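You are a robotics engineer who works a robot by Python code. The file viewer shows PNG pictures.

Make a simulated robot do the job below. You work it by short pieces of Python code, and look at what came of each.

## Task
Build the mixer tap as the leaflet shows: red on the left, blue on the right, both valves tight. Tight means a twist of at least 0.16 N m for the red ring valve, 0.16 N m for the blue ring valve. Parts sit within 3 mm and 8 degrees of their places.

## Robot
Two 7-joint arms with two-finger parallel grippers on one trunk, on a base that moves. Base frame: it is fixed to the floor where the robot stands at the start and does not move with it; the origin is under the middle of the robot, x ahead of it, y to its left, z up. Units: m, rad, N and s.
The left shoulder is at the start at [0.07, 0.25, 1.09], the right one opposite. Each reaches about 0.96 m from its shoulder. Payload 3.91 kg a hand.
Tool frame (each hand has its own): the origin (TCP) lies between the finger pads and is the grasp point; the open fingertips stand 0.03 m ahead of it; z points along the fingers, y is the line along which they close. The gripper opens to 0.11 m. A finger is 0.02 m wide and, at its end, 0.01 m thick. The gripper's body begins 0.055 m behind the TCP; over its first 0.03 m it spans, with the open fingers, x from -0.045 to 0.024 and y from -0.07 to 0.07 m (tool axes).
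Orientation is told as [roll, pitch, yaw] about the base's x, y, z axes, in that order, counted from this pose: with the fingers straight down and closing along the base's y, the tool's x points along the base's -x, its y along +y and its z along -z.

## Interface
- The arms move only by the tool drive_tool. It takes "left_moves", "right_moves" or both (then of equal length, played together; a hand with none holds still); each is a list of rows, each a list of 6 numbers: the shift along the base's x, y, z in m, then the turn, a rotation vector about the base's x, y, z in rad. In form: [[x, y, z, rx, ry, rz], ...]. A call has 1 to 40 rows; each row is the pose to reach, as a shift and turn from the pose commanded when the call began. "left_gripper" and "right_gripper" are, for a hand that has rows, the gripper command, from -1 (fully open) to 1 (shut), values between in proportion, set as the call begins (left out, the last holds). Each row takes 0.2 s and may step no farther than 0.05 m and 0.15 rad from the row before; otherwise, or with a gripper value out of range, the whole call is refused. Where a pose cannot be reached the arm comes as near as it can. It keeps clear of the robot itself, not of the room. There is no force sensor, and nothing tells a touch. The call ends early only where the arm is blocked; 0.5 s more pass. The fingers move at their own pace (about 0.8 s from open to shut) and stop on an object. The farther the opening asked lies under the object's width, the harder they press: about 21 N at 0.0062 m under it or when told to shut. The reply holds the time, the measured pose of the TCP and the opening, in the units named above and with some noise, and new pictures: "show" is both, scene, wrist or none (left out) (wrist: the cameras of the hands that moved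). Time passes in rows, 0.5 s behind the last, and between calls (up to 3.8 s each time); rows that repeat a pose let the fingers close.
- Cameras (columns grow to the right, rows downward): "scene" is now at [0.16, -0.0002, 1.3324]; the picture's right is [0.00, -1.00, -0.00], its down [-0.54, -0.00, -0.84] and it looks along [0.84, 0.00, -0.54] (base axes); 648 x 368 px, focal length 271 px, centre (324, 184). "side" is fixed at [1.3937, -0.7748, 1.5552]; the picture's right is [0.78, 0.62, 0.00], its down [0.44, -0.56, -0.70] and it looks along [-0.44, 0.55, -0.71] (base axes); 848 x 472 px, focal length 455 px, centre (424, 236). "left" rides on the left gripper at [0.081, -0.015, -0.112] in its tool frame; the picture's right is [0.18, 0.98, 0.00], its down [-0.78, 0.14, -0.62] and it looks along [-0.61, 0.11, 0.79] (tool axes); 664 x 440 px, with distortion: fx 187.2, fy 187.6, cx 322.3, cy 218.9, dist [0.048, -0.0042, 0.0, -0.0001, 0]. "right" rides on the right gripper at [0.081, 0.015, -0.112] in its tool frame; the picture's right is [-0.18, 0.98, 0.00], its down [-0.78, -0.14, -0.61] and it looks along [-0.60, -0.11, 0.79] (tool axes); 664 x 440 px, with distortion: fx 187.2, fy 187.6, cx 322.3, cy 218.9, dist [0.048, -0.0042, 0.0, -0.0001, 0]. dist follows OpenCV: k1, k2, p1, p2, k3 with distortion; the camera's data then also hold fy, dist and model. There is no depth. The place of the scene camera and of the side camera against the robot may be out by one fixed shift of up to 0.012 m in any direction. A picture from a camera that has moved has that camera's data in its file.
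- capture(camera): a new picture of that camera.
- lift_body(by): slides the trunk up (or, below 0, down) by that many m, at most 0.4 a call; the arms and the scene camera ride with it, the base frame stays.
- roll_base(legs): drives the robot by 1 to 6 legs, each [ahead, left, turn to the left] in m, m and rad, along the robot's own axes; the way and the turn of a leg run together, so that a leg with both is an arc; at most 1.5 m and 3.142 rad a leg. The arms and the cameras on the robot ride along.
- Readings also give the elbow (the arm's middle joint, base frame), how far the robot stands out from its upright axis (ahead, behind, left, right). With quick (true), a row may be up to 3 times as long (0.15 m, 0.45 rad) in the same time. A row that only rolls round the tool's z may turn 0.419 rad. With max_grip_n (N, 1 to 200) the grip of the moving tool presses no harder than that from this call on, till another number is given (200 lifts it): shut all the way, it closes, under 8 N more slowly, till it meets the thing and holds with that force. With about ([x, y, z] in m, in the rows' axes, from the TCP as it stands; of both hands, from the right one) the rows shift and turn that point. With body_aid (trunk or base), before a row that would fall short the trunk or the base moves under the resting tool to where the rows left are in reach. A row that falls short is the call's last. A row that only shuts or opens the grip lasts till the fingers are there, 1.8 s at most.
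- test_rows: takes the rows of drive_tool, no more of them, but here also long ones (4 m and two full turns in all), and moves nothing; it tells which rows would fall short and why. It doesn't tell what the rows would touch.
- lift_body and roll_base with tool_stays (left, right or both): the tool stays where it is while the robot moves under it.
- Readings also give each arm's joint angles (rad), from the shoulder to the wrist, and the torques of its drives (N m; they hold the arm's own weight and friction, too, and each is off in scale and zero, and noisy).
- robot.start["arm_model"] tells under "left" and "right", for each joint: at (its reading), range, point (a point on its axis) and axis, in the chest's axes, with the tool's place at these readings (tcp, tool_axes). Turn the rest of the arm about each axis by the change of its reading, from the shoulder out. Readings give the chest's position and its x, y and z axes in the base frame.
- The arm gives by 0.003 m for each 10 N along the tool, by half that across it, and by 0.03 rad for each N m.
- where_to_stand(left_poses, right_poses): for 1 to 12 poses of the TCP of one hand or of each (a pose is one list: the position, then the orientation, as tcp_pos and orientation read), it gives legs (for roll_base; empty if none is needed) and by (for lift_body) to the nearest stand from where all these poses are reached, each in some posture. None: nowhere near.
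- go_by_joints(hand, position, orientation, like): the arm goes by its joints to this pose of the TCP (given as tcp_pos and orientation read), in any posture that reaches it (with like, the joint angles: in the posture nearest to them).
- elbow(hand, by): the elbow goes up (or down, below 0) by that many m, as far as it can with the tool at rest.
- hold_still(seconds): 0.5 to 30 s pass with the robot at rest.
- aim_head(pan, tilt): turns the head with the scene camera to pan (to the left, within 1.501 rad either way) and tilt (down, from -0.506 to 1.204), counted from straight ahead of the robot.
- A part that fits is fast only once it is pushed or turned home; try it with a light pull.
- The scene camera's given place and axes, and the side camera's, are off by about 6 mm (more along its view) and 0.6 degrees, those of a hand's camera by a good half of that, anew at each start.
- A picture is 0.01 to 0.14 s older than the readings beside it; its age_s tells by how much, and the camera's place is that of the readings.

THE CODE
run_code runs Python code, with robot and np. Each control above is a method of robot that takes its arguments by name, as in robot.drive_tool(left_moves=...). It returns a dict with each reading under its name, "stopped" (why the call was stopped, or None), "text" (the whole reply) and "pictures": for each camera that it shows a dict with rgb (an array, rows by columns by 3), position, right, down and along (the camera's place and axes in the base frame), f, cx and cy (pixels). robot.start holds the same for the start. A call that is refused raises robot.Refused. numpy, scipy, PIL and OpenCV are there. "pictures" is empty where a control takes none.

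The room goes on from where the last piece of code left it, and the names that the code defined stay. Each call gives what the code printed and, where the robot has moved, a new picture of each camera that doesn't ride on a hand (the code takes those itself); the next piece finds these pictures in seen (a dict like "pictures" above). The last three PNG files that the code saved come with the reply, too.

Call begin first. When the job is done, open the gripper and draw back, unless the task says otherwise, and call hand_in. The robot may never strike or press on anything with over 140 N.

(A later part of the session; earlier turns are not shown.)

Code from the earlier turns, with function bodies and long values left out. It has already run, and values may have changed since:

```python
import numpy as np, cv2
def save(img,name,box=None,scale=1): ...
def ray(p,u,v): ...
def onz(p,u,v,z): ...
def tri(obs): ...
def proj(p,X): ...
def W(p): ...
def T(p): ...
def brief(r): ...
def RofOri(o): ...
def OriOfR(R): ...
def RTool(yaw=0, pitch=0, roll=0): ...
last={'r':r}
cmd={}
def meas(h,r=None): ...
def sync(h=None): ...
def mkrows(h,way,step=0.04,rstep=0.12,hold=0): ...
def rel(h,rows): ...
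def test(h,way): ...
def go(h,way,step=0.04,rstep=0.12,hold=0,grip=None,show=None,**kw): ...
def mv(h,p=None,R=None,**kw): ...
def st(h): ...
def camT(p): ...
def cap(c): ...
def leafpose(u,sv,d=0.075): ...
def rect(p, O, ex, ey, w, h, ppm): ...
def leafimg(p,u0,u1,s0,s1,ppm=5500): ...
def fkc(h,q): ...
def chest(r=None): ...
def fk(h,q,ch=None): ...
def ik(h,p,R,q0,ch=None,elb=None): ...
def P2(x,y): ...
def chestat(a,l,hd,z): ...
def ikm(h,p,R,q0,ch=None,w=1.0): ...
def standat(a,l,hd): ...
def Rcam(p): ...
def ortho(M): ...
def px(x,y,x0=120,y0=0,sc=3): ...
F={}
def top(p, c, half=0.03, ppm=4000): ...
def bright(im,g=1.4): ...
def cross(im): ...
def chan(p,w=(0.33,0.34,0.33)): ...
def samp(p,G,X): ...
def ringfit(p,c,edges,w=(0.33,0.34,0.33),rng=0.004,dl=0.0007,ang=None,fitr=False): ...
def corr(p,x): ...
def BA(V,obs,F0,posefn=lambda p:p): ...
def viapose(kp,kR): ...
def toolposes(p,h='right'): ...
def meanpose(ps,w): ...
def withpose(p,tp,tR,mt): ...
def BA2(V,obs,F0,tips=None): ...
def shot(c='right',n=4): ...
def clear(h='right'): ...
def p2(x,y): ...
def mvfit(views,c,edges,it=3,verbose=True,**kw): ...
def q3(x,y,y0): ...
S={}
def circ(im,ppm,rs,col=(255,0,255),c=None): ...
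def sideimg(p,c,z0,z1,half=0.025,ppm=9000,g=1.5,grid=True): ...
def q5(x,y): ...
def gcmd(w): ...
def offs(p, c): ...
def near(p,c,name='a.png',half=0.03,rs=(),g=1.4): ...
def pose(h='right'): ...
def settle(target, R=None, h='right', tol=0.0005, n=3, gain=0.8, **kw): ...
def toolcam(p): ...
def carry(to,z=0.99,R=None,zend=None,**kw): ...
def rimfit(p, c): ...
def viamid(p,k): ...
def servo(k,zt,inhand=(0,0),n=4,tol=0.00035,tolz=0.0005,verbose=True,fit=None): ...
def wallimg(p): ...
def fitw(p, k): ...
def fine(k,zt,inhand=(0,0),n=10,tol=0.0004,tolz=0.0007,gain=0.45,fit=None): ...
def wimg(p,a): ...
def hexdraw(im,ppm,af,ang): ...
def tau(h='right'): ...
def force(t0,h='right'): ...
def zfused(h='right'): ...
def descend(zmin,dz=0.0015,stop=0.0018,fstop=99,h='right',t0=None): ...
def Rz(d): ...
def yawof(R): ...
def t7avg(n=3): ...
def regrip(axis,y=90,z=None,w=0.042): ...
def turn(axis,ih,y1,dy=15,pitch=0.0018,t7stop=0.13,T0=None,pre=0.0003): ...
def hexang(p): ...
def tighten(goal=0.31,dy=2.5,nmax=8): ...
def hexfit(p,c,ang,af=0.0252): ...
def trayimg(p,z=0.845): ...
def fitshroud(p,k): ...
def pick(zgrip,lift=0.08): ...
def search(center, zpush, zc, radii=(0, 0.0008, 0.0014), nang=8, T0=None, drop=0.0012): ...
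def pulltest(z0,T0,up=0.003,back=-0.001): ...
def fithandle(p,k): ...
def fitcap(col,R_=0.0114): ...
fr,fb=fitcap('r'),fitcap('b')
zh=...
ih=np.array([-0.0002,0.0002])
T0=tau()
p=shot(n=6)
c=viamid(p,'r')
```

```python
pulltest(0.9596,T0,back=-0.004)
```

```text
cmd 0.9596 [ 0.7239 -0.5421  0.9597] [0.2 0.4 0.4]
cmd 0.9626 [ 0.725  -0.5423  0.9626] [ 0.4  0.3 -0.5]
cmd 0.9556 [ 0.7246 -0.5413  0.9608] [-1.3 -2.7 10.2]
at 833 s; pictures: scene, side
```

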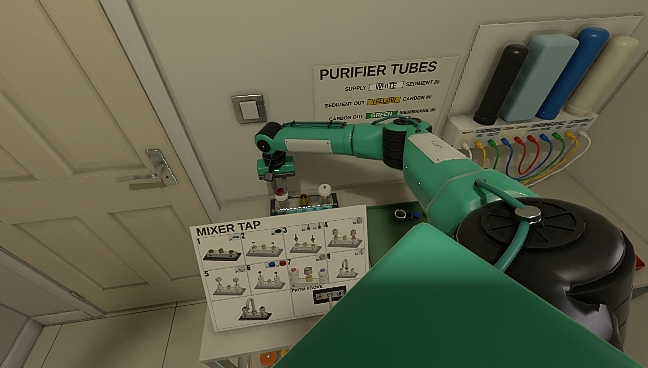

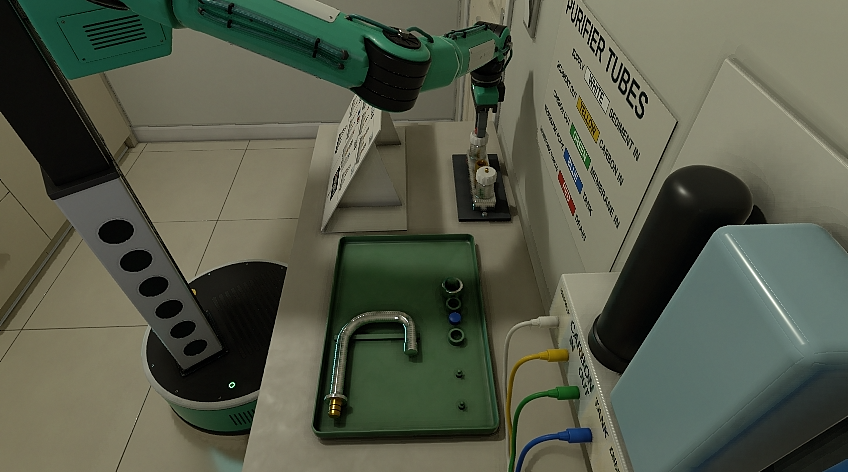

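```python
for z in(0.9545,0.9533):
    mv('right',[*cmd['right'][0][:2],z],hold=2);print(z,zfused(),force(T0).round(1))
pulltest(0.960,T0,up=0.004,back=-0.002)
p=shot(n=6);c=viamid(p,'r');print(offs(p,c));_=near(toolcam(p),[0,0,zh],rs=[0.011],g=1.1)
```

```text
0.9545 [ 0.7246 -0.5414  0.9608] [-1.5 -2.1 11.9]
0.9533 [ 0.7236 -0.5422  0.9601] [-1.3 -2.2 13.7]
cmd 0.9600 [ 0.7236 -0.5422  0.9602] [-0.3  0.6  0.4]
cmd 0.9640 [ 0.7244 -0.5424  0.9603] [-1.   0.1 -6.9]
cmd 0.9580 [ 0.7257 -0.5421  0.96  ] [ 0.3 -0.8  2.9]
[ -1.6353  -0.1942 -77.3909]
at 838 s; pictures: scene, side, a.png
```

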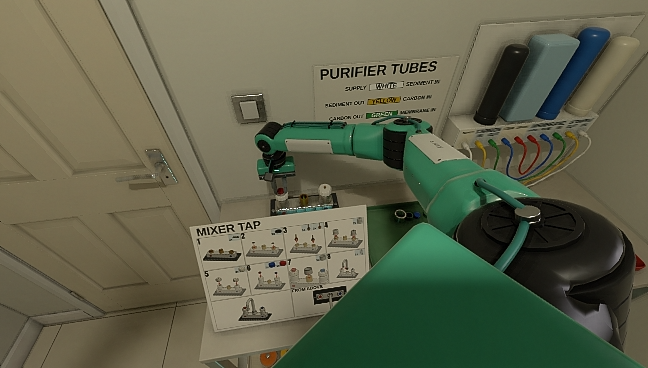

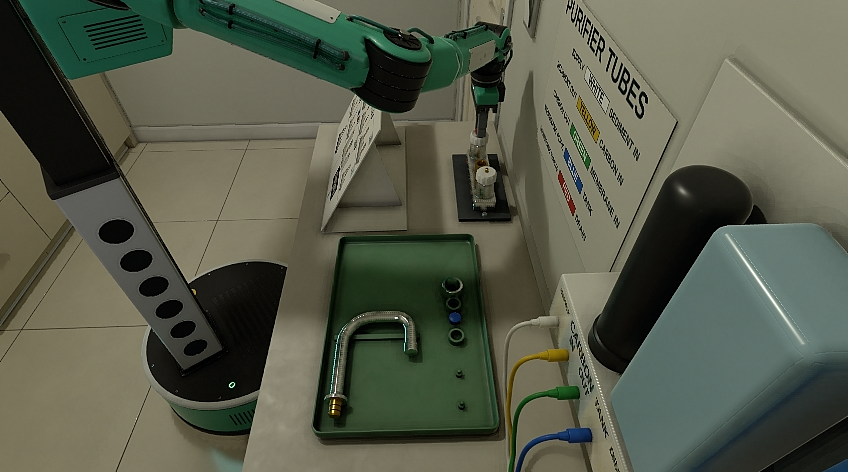

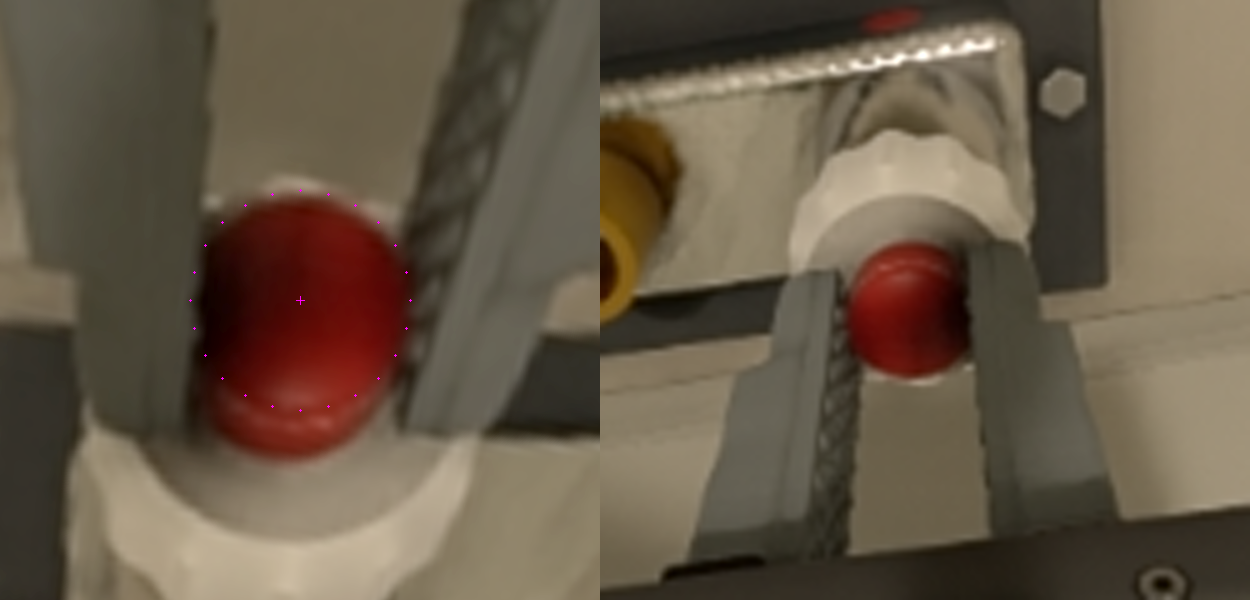

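```python
mv('right',[*cmd['right'][0][:2],0.9598],hold=1)
mv('right',grip=gcmd(0.034),hold=4)
mv('right',cmd['right'][0]+[0,0,0.04],step=0.016,hold=1)
go('right',[([0.7213,-0.6922,1.0],RTool(-1)),([0.7213,-0.6922,0.97],None)],grip=gcmd(0.056),hold=1)
mv('right',[0.7213,-0.6922,0.9415],step=0.008,hold=2)
T0=tau();mv('right',grip=1,hold=6,max_grip_n=200);z0=zfused()[2];print(z0,last['r']['right_gripper_width'],force(T0).round(1))
for dz in(0.002,0.004,0.006,0.008,0.010):
    mv('right',[*cmd['right'][0][:2],z0-dz],hold=2);P=zfused();print(dz,P,force(T0).round(1))
    if P[2]<z0-0.002:break
z1=P[2]
pulltest(z1,T0,up=0.004,back=-0.001)
```

```text
0.941140845914779 0.044 [0.3 2.7 1.3]
0.002 [ 0.721  -0.6927  0.9411] [0.  2.3 4.7]
0.004 [ 0.7212 -0.6923  0.9416] [1.3 1.4 9.2]
0.006 [ 0.7212 -0.6922  0.9416] [-1.3  0.2 13.1]
0.008 [ 0.7212 -0.6922  0.9416] [-2.  -0.8 17.5]
0.01 [ 0.7212 -0.6922  0.9416] [-2.7 -1.4 21.3]
cmd 0.9416 [ 0.7216 -0.6921  0.9416] [-0.5 -0.1  1.5]
cmd 0.9456 [ 0.7206 -0.693   0.9453] [ 0.7  1.4 -0.1]
cmd 0.9406 [ 0.7216 -0.6928  0.9409] [0.9 1.4 2.4]
at 852 s; pictures: scene, side
```

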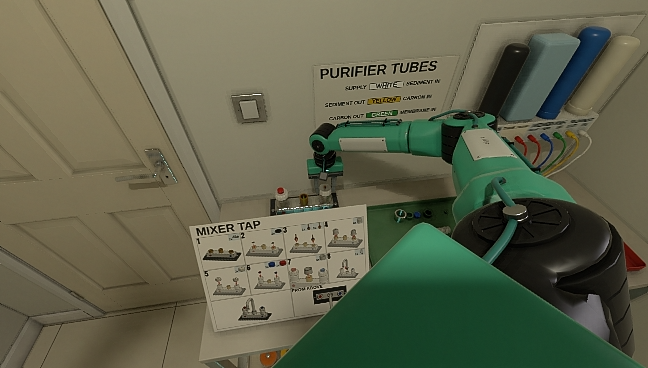

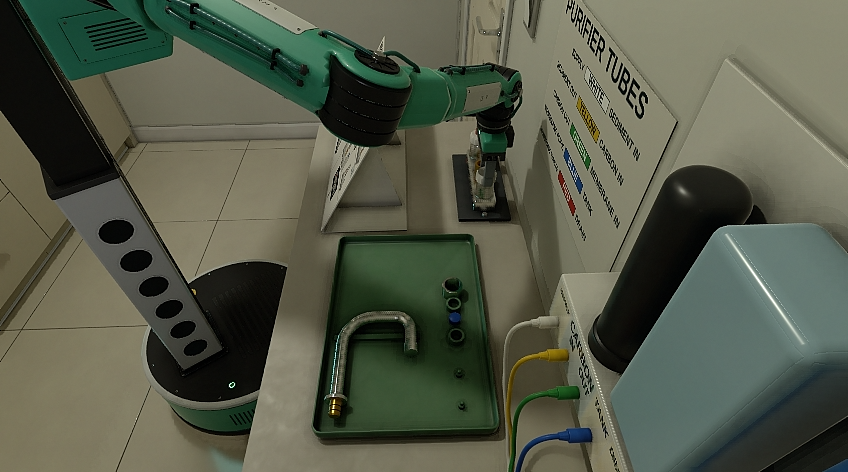

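```python
mv('right',[*cmd['right'][0][:2],0.9408],hold=1)
mv('right',grip=gcmd(0.056),hold=4)
mv('right',cmd['right'][0]+[0,0,0.058],step=0.016,hold=1)
go('right',[([0.665,-0.80,1.0],None),([0.62,-0.96,1.0],RTool(-45)),([0.629,-1.008,0.97],RTool(-90)),([0.629,-1.008,0.92],None)],hold=2,grip=gcmd(0.036));st('right')
p=shot(n=4);c=fb(p,F['bc']);print(c,fb.sc,offs(p,c));im1=near(p,c,None,rs=[0.011],half=0.04)
if fb.sc>0.05 and np.linalg.norm(c[:2]-F['bc'][:2])<0.002:
    mv('right',[0.629,-1.008,0.878],hold=2,step=0.012)
    p=shot(n=4);c=fb(p,F['bc']);print(c,fb.sc,offs(p,c))
save(np.vstack([im1,near(p,c,None,rs=[0.011])]),'a.png')
```

```text
right t 860.3 p [ 0.6287 -1.0079  0.9202] err [-0.3315  0.1338  0.2   ] rpy [ -0.23   0.17 -89.89] w 0.036 
   q [0.646, 1.607, -1.449, 1.527, 1.663, -0.77, 2.054] tau [6.12, 21.04, 6.82, -2.29, 0.0, 0.11, 0.02] elb [ 0.3892 -1.1138  1.378 ] chz 1.3781
[ 0.6291 -1.0078  0.8342] 0.1525463352266722 [  0.2319   0.1012 -85.6825]
[ 0.6293 -1.0073  0.8342] 0.09373263910757101 [  0.7427   0.7261 -43.6353]
at 862 s; pictures: scene, side, a.png
```

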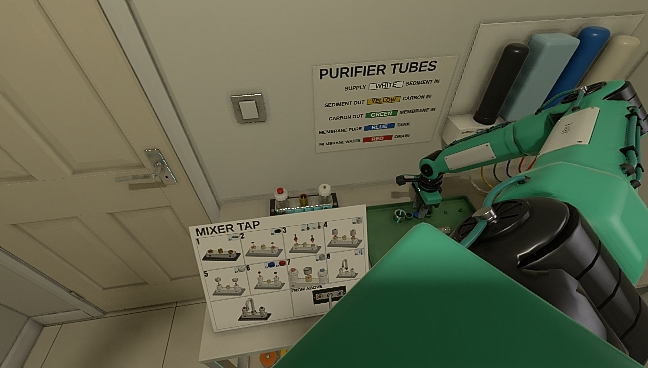

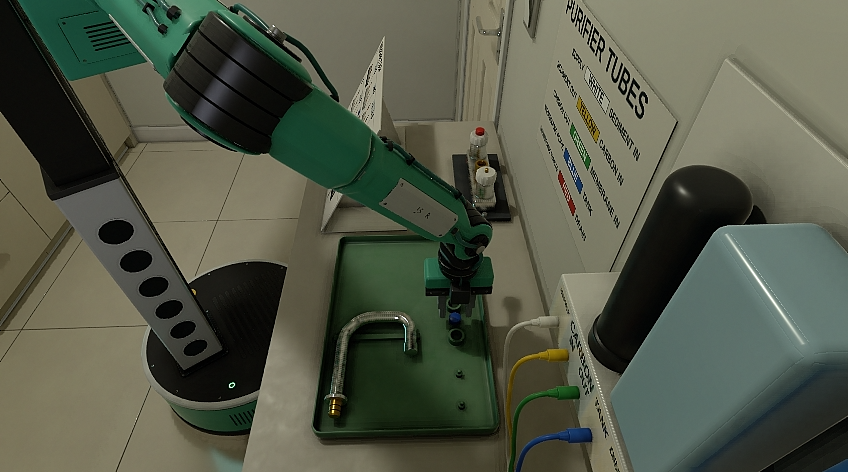

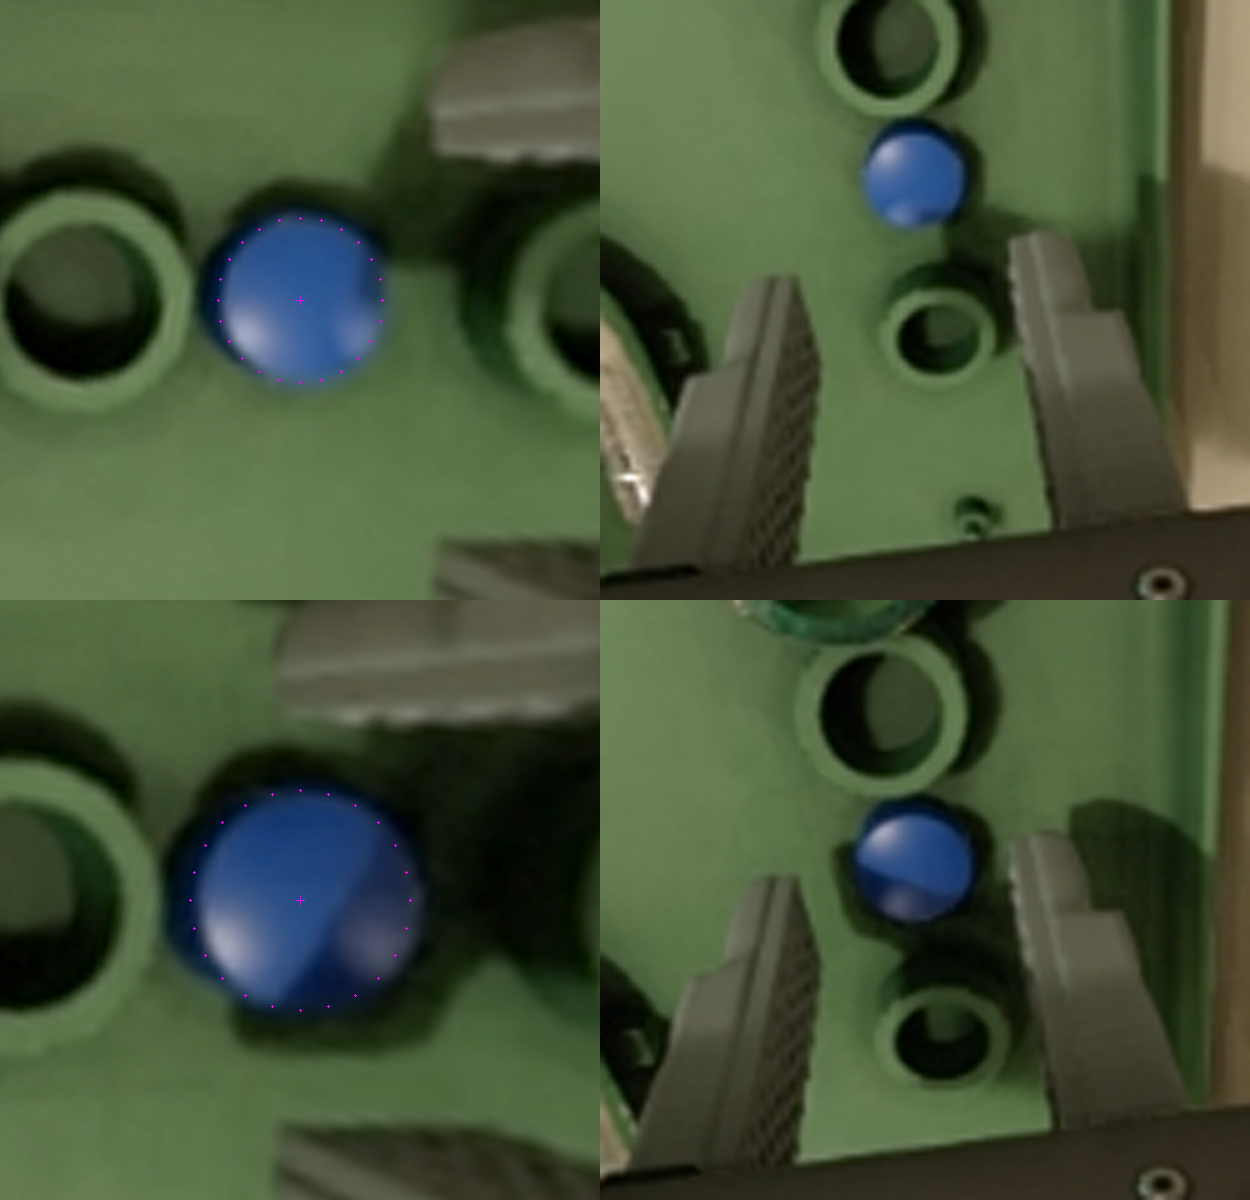

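```python
mv('right',cmd['right'][0]+[0.0005,-0.0004,0.8565-p['P'][2]],step=0.006,hold=2,grip=gcmd(0.032));st('right')
p=shot(n=4);c=fb(p,c);print(offs(p,c),fb.sc)
if fb.sc>0.03 and np.abs(offs(p,c)[:2]).max()<2.2:
    pg,p=pick(0.8565,0.08);zh=0.8342-pg['P'][2];tc=toolcam(p);print(zh)
    im1=near(tc,[0,0,zh],None,rs=[0.011])
    go('right',[([0.62,-0.98,1.0],RTool(-45)),([0.665,-0.80,1.0],RTool(0))])
    carry(S['b'],z=1.0,R=RTool(0),zend=0.982);st('right')
    save(np.vstack([im1,near(toolcam(shot(n=6)),[0,0,zh],None,rs=[0.011])]),'a.png')
```

```text
right t 862.9 p [ 0.628  -1.0088  0.8561] err [-1.4699 -0.3676 -0.5647] rpy [ -0.11   0.06 -89.89] w 0.0319 
   q [0.583, 1.489, -1.48, 1.401, 1.677, -0.674, 2.03] tau [6.7, 21.89, 5.88, -2.02, -0.02, 0.17, 0.04] elb [ 0.4078 -1.0958  1.3337] chz 1.3781
[  1.2702   1.7458 -22.3168] 0.06048907778455099
right t 866.4 p [ 0.6288 -1.0097  0.8575] err [-0.6873 -1.299   0.8353] rpy [ -0.23   0.06 -89.83] w 0.0211 
   q [0.583, 1.487, -1.478, 1.398, 1.679, -0.677, 2.028] tau [6.8, 20.91, 5.85, -2.56, -0.02, 0.28, 0.01] elb [ 0.4067 -1.0955  1.3349] chz 1.3781
w 0.0211
-0.022637816165550162
right t 874.4 p [ 0.7209 -0.6916  0.9816] err [-0.5848  0.4985 -0.4   ] rpy [0.06 0.34 0.12] w 0.0211 
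   q [0.913, 1.08, -1.15, 1.456, 1.299, -1.365, 0.941] tau [17.82, 12.11, 9.23, 0.86, 0.05, 0.19, 0.06] elb [ 0.4893 -0.9758  1.2533] chz 1.3729
at 874 s; pictures: scene, side, a.png
```

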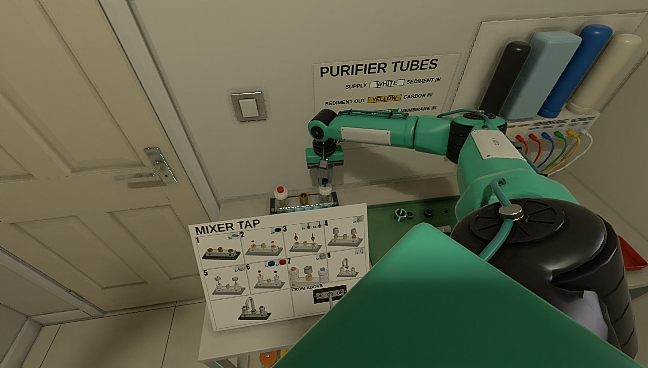

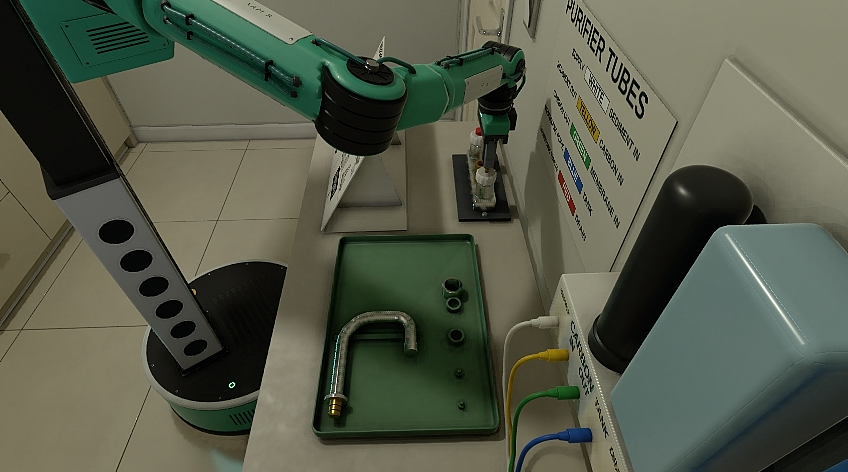

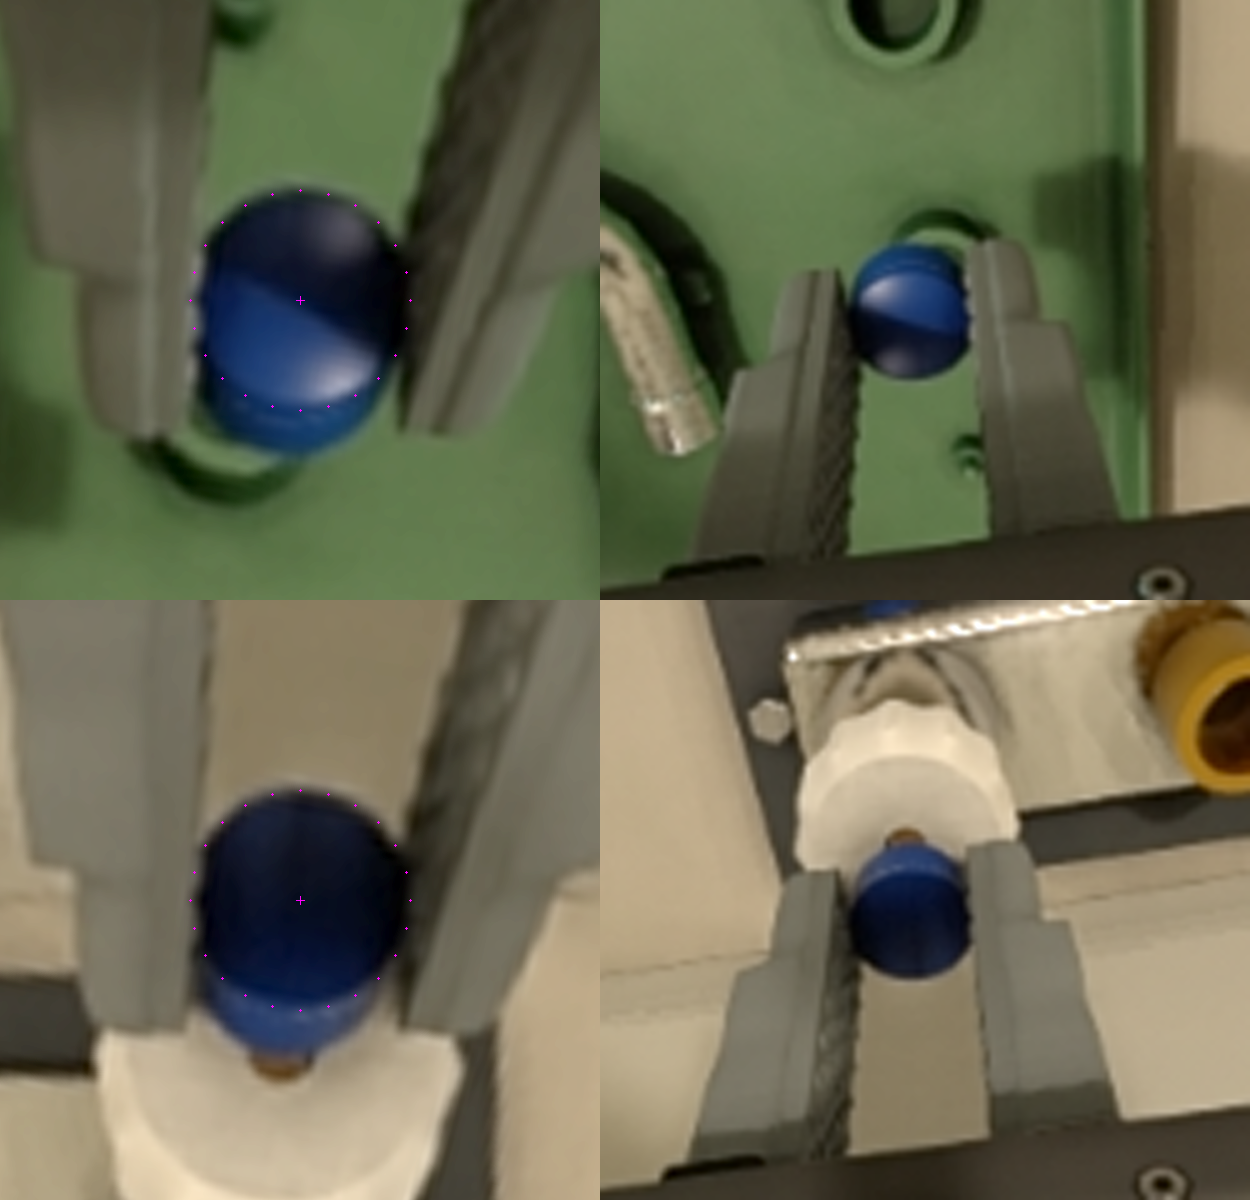

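```python
ih=np.array([0.0,0.0001])
p,c=servo('b',0.976,ih,n=1,tol=0.0005,tolz=0.001)
p,c,ok=fine('b',0.973,ih,tol=0.0004,tolz=0.001)
T0=tau()
ok=descend(0.957,dz=0.0015,stop=0.0025,fstop=4.5,t0=T0)
z1=zfused()[2];print(z1)
if z1<0.962:
    for dz in(0.005,0.0075):
        mv('right',[*cmd['right'][0][:2],z1-dz],hold=3);print(dz,zfused(),force(T0).round(1))
    pulltest(zfused()[2],T0,up=0.0035,back=0)
p=shot(n=6);c=viamid(p,'b');print(offs(p,c));_=near(toolcam(p),[0,0,zh],rs=[0.011],g=1.1)
```

```text
servo [ 1.0229 -0.2978 -5.8111] [ 0.7212 -0.6917  0.9818] [ 0.7222 -0.6919  0.882 ]
servo [0.5665 0.0039 0.266 ] [ 0.7208 -0.6915  0.9757] [ 0.7214 -0.6914  0.882 ]
fine [ 0.57  0.01 -2.73]; fine [ 0.19  0.49 -1.  ]; fine [-0.23  0.17 -0.47]; 
z 0.9721 P [ 0.7232 -0.6918  0.9727] err [0.5 0.3 0.7] F [0.  0.1 0. ] t7 0.04
z 0.9706 P [ 0.7228 -0.6918  0.9712] err [0.2 0.3 0.7] F [ 0.1  0.2 -0.1] t7 0.07
z 0.9691 P [ 0.7216 -0.6928  0.9699] err [-1.1 -0.7  0.8] F [-0.2  0.3  0.1] t7 -0.04
z 0.9676 P [ 0.7226 -0.6916  0.9677] err [-0.1  0.5  0.2] F [-0.3  0.2  0.6] t7 0.04
z 0.9661 P [ 0.7219 -0.6915  0.9663] err [-0.8  0.6  0.3] F [-0.3 -0.3 -0.3] t7 0.01
z 0.9646 P [ 0.7218 -0.6906  0.9653] err [-0.9  1.5  0.7] F [-1.4 -0.7  1.3] t7 0.0
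z 0.9631 P [ 0.7216 -0.692   0.9639] err [-1.1  0.1  0.9] F [-1.4 -0.9  1.3] t7 0.0
z 0.9616 P [ 0.7224 -0.6926  0.9624] err [-0.2 -0.5  0.8] F [-1.4 -1.1  1.5] t7 0.01
z 0.9601 P [ 0.7226 -0.6922  0.9611] err [-0.  -0.1  1. ] F [-0.7 -0.9  1.9] t7 0.06
z 0.9586 P [ 0.7225 -0.692   0.9611] err [-0.2  0.1  2.5] F [-0.6 -0.8  2.8] t7 0.03
0.961083716353849
0.005 [ 0.7224 -0.6921  0.961 ] [-0.8 -0.4  8.3]
0.0075 [ 0.7221 -0.6923  0.9613] [-1.8 -2.1 14.6]
cmd 0.9613 [ 0.721  -0.6931  0.9609] [-2.1 -1.1 -0.6]
cmd 0.9648 [ 0.7217 -0.6927  0.9634] [-0.2  0.5  0.3]
cmd 0.9613 [ 0.7223 -0.6916  0.9612] [-0.7  0.   0.4]
[ -0.1578   0.4909 -79.2148]
at 887 s; pictures: scene, side, a.png
```

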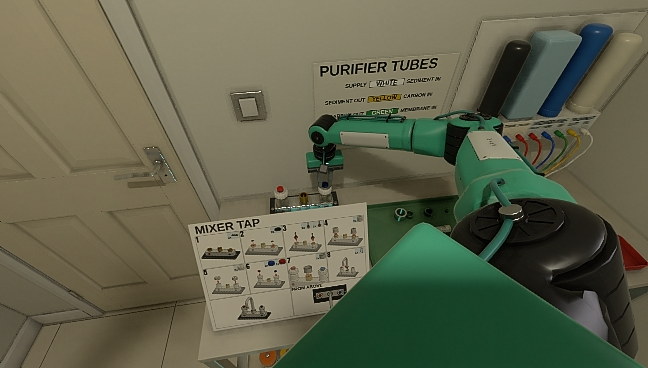

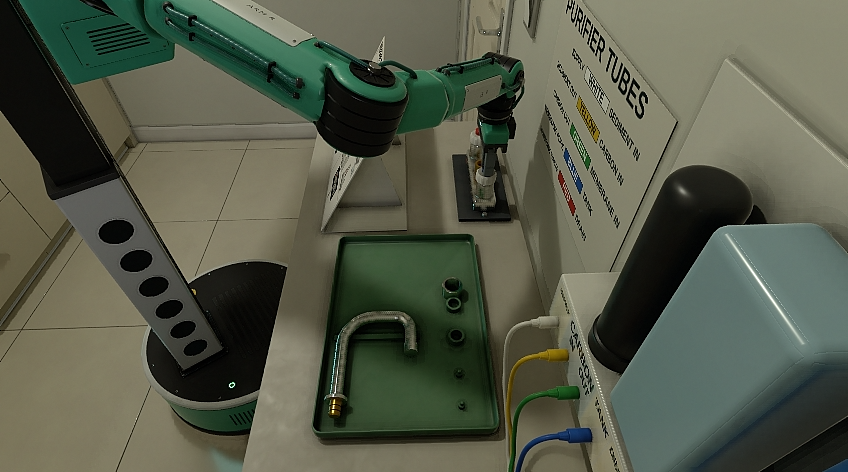

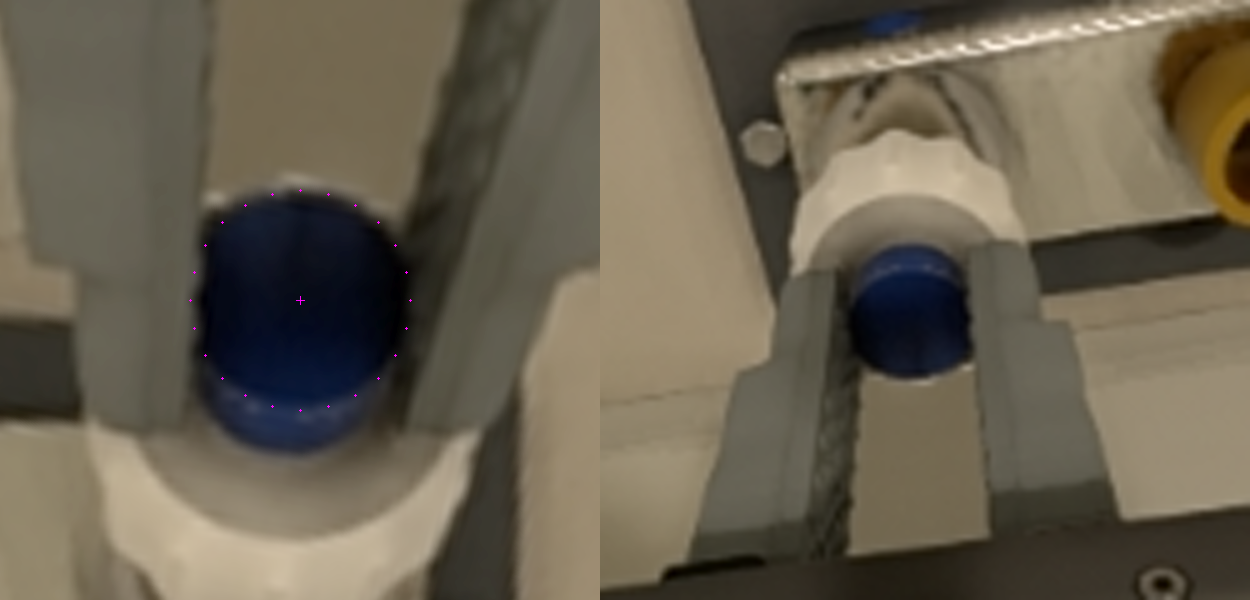

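```python
def snap(z1,T0,dzs,up=0.004):
    for dz in dzs:
        mv('right',[*cmd['right'][0][:2],z1-dz],hold=3,step=0.003);P=zfused();print('push',dz,P,force(T0).round(1))
        z1=min(z1,P[2])
        mv('right',[*cmd['right'][0][:2],z1],hold=1,step=0.003)
        mv('right',[*cmd['right'][0][:2],z1+up],hold=3,step=0.003);P=zfused();f=force(T0);print('  pull',P,f.round(1))
        mv('right',[*cmd['right'][0][:2],z1],hold=1,step=0.003)
        if f[2]<-4 and P[2]<z1+0.0015:return True
    return False
print(snap(0.9611,T0,(0.0095,0.0115)))
p=shot(n=6);_=near(toolcam(p),[0,0,zh],rs=[0.011],g=1.1)
```

```text
push 0.0095 [ 0.7226 -0.6931  0.9599] [-2.3 -2.  18.3]
  pull [ 0.7223 -0.6924  0.9641] [-0.6  0.4  0.3]
push 0.0115 [ 0.7222 -0.6922  0.9577] [-2.4 -3.  19.6]
  pull [ 0.7226 -0.6926  0.9606] [-0.7  0.2 -0.2]
False
at 896 s; pictures: scene, side, a.png
```

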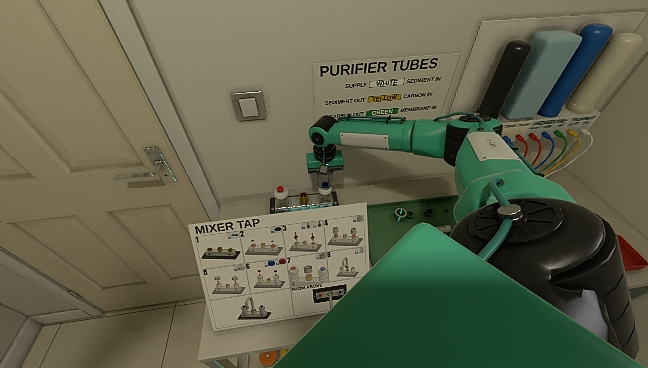

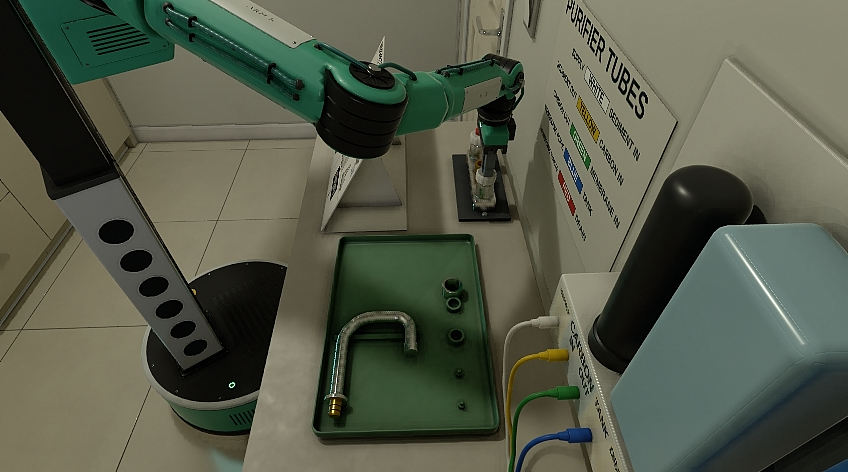

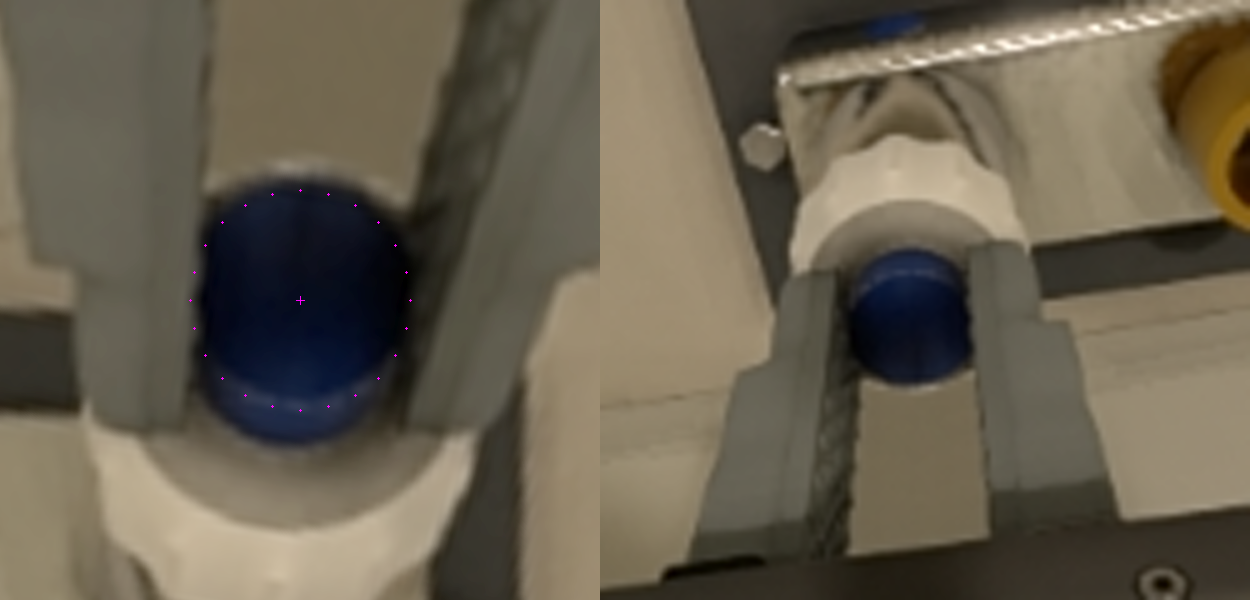

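```python
mv('right',[*cmd['right'][0][:2],0.9585],hold=1)
mv('right',grip=gcmd(0.034),hold=4)
mv('right',[0.7215,-0.692,0.985],step=0.01,hold=1)
p=shot(n=6);im1=near(p,[*S['b'][:2],0.9385],None,rs=[0.011],g=1.1)
mv('right',grip=gcmd(0.002),hold=4)
mv('right',[0.7215,-0.692,0.973],step=0.005,hold=2);T0=tau()
descend(0.962,dz=0.0015,stop=0.002,fstop=4,t0=T0);zc=zfused()[2];print('contact',zc)
for dz in(0.004,0.006,0.008,0.010):
    mv('right',[*cmd['right'][0][:2],zc-dz],hold=5);print(dz,zfused(),force(T0).round(1))
mv('right',[*cmd['right'][0][:2],0.98],step=0.005,hold=1)
mv('right',grip=gcmd(0.034),hold=3)
p=shot(n=6);im2=near(p,[*S['b'][:2],0.9385],None,rs=[0.011],g=1.1)
save(np.vstack([im1,im2]),'a.png')
mv('right',[0.7215,-0.692,0.9612],step=0.005,hold=2);T0=tau()
mv('right',grip=1,hold=7,max_grip_n=200);z1=zfused()[2];print('gripped',zfused(),last['r']['right_gripper_width'],force(T0).round(1))
pulltest(z1,T0,up=0.004,back=0)
```

```text
z 0.9715 P [ 0.7206 -0.6924  0.9716] err [-0.9 -0.4  0.1] F [-0.   0.3  0.7] t7 0.0
z 0.9700 P [ 0.7206 -0.6925  0.9716] err [-0.9 -0.5  1.6] F [-0.1  1.1  2.7] t7 -0.02
z 0.9685 P [ 0.7204 -0.692   0.9716] err [-1.1  0.   3.1] F [-1.2  0.6  7.8] t7 0.01
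contact 0.9716417310510548
0.004 [ 0.7204 -0.6921  0.9715] [-0.5  0.4  8.7]
0.006 [ 0.7205 -0.6923  0.9716] [-1.1 -0.2 10.9]
0.008 [ 0.7206 -0.6922  0.9715] [-1.5 -1.1 17. ]
0.01 [ 0.7208 -0.6918  0.9716] [-2.4 -1.5 20.7]
gripped [ 0.7209 -0.6918  0.9608] 0.0209 [-0.3 -0.4  0.3]
cmd 0.9608 [ 0.7209 -0.6918  0.9609] [-0.5 -0.5  0.4]
cmd 0.9648 [ 0.7206 -0.6935  0.9647] [-0.5  0.6  0.3]
cmd 0.9608 [ 0.7202 -0.6925  0.9604] [-0.3  1.1  0.9]
at 917 s; pictures: scene, side, a.png
```

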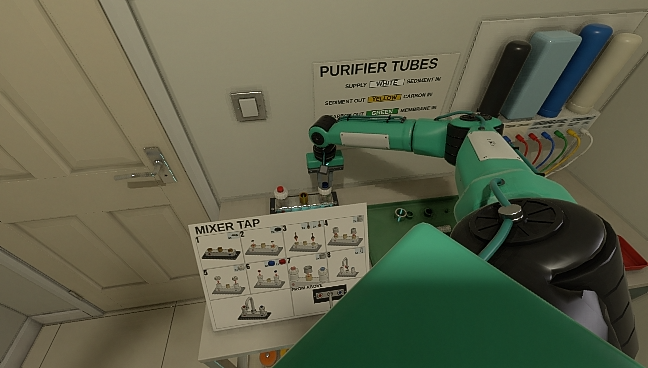

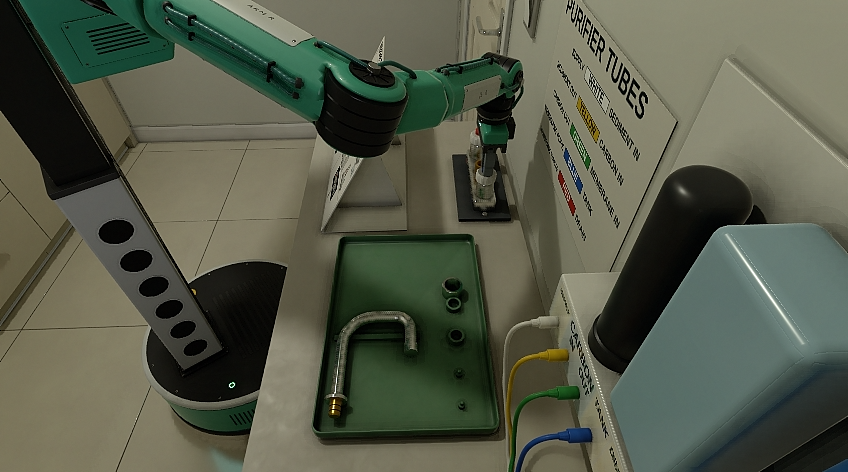

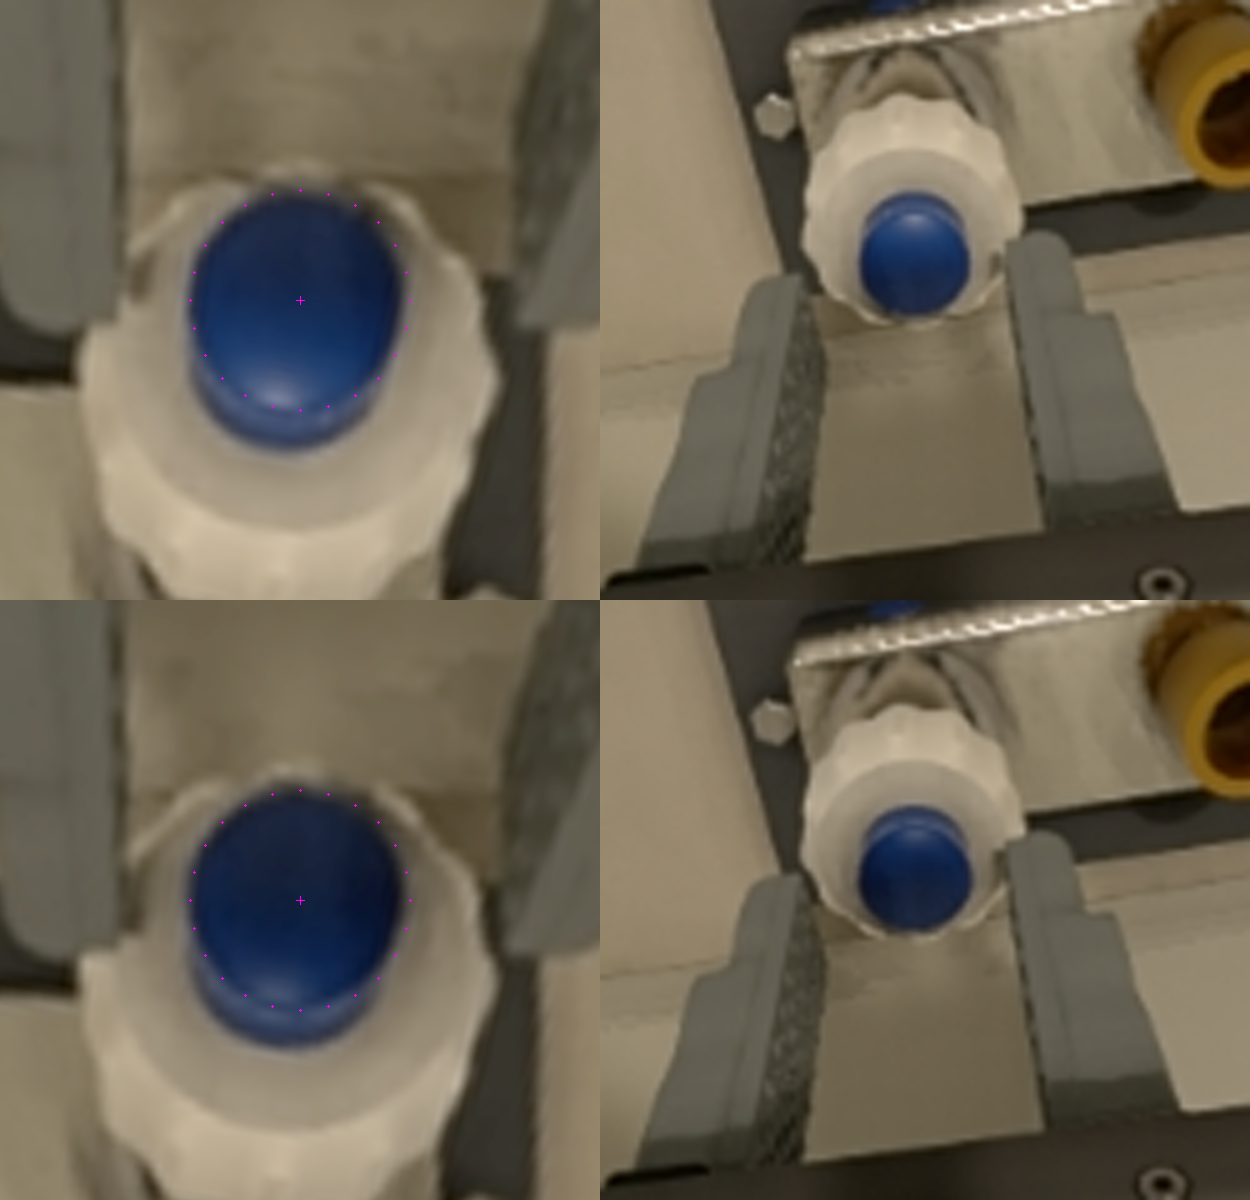

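```python
mv('right',[*cmd['right'][0][:2],0.9603],hold=1)
mv('right',grip=gcmd(0.034),hold=4)
go('right',[([0.7215,-0.692,0.995],None),([0.724,-0.5424,0.995],None),([0.724,-0.5424,0.975],None)],hold=1,step=0.03)
p=shot(n=6);im1=near(p,[*S['r'][:2],0.9385],None,rs=[0.011],g=1.1)
mv('right',[0.724,-0.5424,0.9612],step=0.005,hold=2);T0=tau()
mv('right',grip=1,hold=7,max_grip_n=200);z1=zfused()[2];print('gripped',zfused(),last['r']['right_gripper_width'],force(T0).round(1))
pulltest(z1,T0,up=0.004,back=0)
save(im1,'a.png')
```

```text
gripped [ 0.7237 -0.5423  0.9618] 0.021 [0.8 3.  0.4]
cmd 0.9618 [ 0.7237 -0.5423  0.9618] [ 0.9  3.1 -0. ]
cmd 0.9658 [ 0.7238 -0.5422  0.9659] [-0.1  0.4  0.4]
cmd 0.9618 [ 0.7236 -0.5433  0.9614] [-0.3  0.8  1. ]
at 927 s; pictures: scene, side, a.png
```

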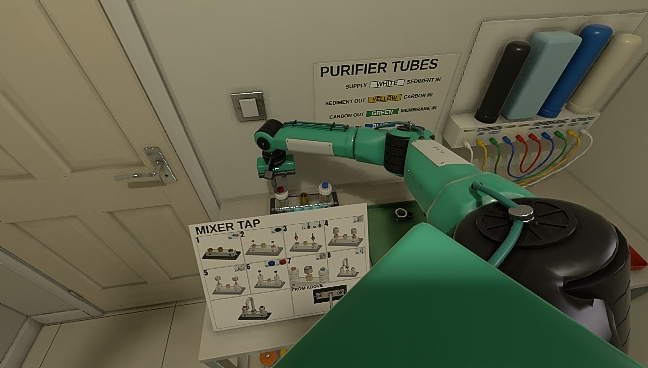

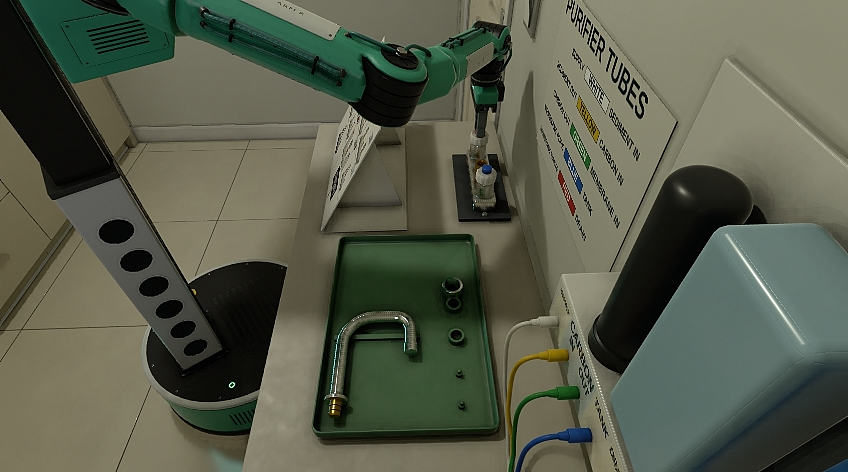

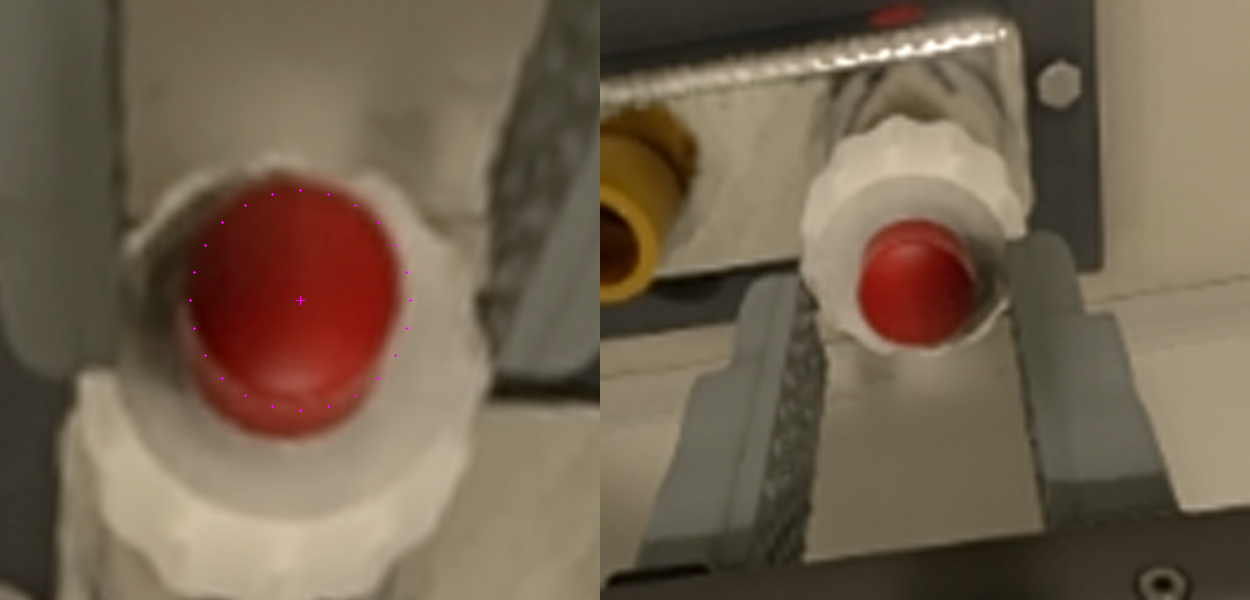

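```python
mv('right',[*cmd['right'][0][:2],0.9595],hold=2);print(zfused(),force(T0).round(1))
mv('right',[*cmd['right'][0][:2],0.961],hold=1)
mv('right',grip=gcmd(0.034),hold=4)
mv('right',[*cmd['right'][0][:2],1.0],step=0.015)
go('right',[([0.665,-0.80,1.0],None),([0.63,-0.92,1.0],RTool(45)),([0.629,-0.944,0.97],RTool(90)),([0.629,-0.944,0.92],None)],hold=2,grip=gcmd(0.054));st('right')
def fitsleeve(p,k):
    c,scv,_=ringfit(p,np.array([k[0],k[1],k[2]]),[(0.0151,1),(0.0195,-1)],rng=0.0028);fitsleeve.sc=scv;return c
p=shot(n=4);c=fitsleeve(p,F['sl']);print(c,fitsleeve.sc,offs(p,c))
if fitsleeve.sc>0.3:
    p,c=servo(c,0.89,fit=fitsleeve,n=2,tol=0.0006,tolz=0.002);print(fitsleeve.sc)
_=near(p,c,rs=[0.0151,0.0195],half=0.04)
```

```text
[ 0.7236 -0.5434  0.9612] [-1.8  0.7  4.2]
right t 936.9 p [ 0.6268 -0.9439  0.9208] err [-2.2452  0.1033  0.8   ] rpy [ 0.   -0.17 90.19] w 0.0539 
   q [0.562, 1.564, -1.285, 1.627, 1.513, -0.848, -0.887] tau [7.25, 20.25, 7.5, -1.78, 0.12, 0.14, -0.03] elb [ 0.3959 -1.1035  1.3554] chz 1.3721
[ 0.6291 -0.9435  0.8505] 0.6452391427074701 [  1.1764   0.4837 -69.9929]
servo [  1.1726   0.488  -30.5183] [ 0.628  -0.944   0.9205] [ 0.6291 -0.9435  0.8505]
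servo [-0.5407 -0.1357  0.3229] [ 0.63   -0.9437  0.8897] [ 0.6295 -0.9439  0.8505]
0.6364869186793913
at 939 s; pictures: scene, side, a.png
```

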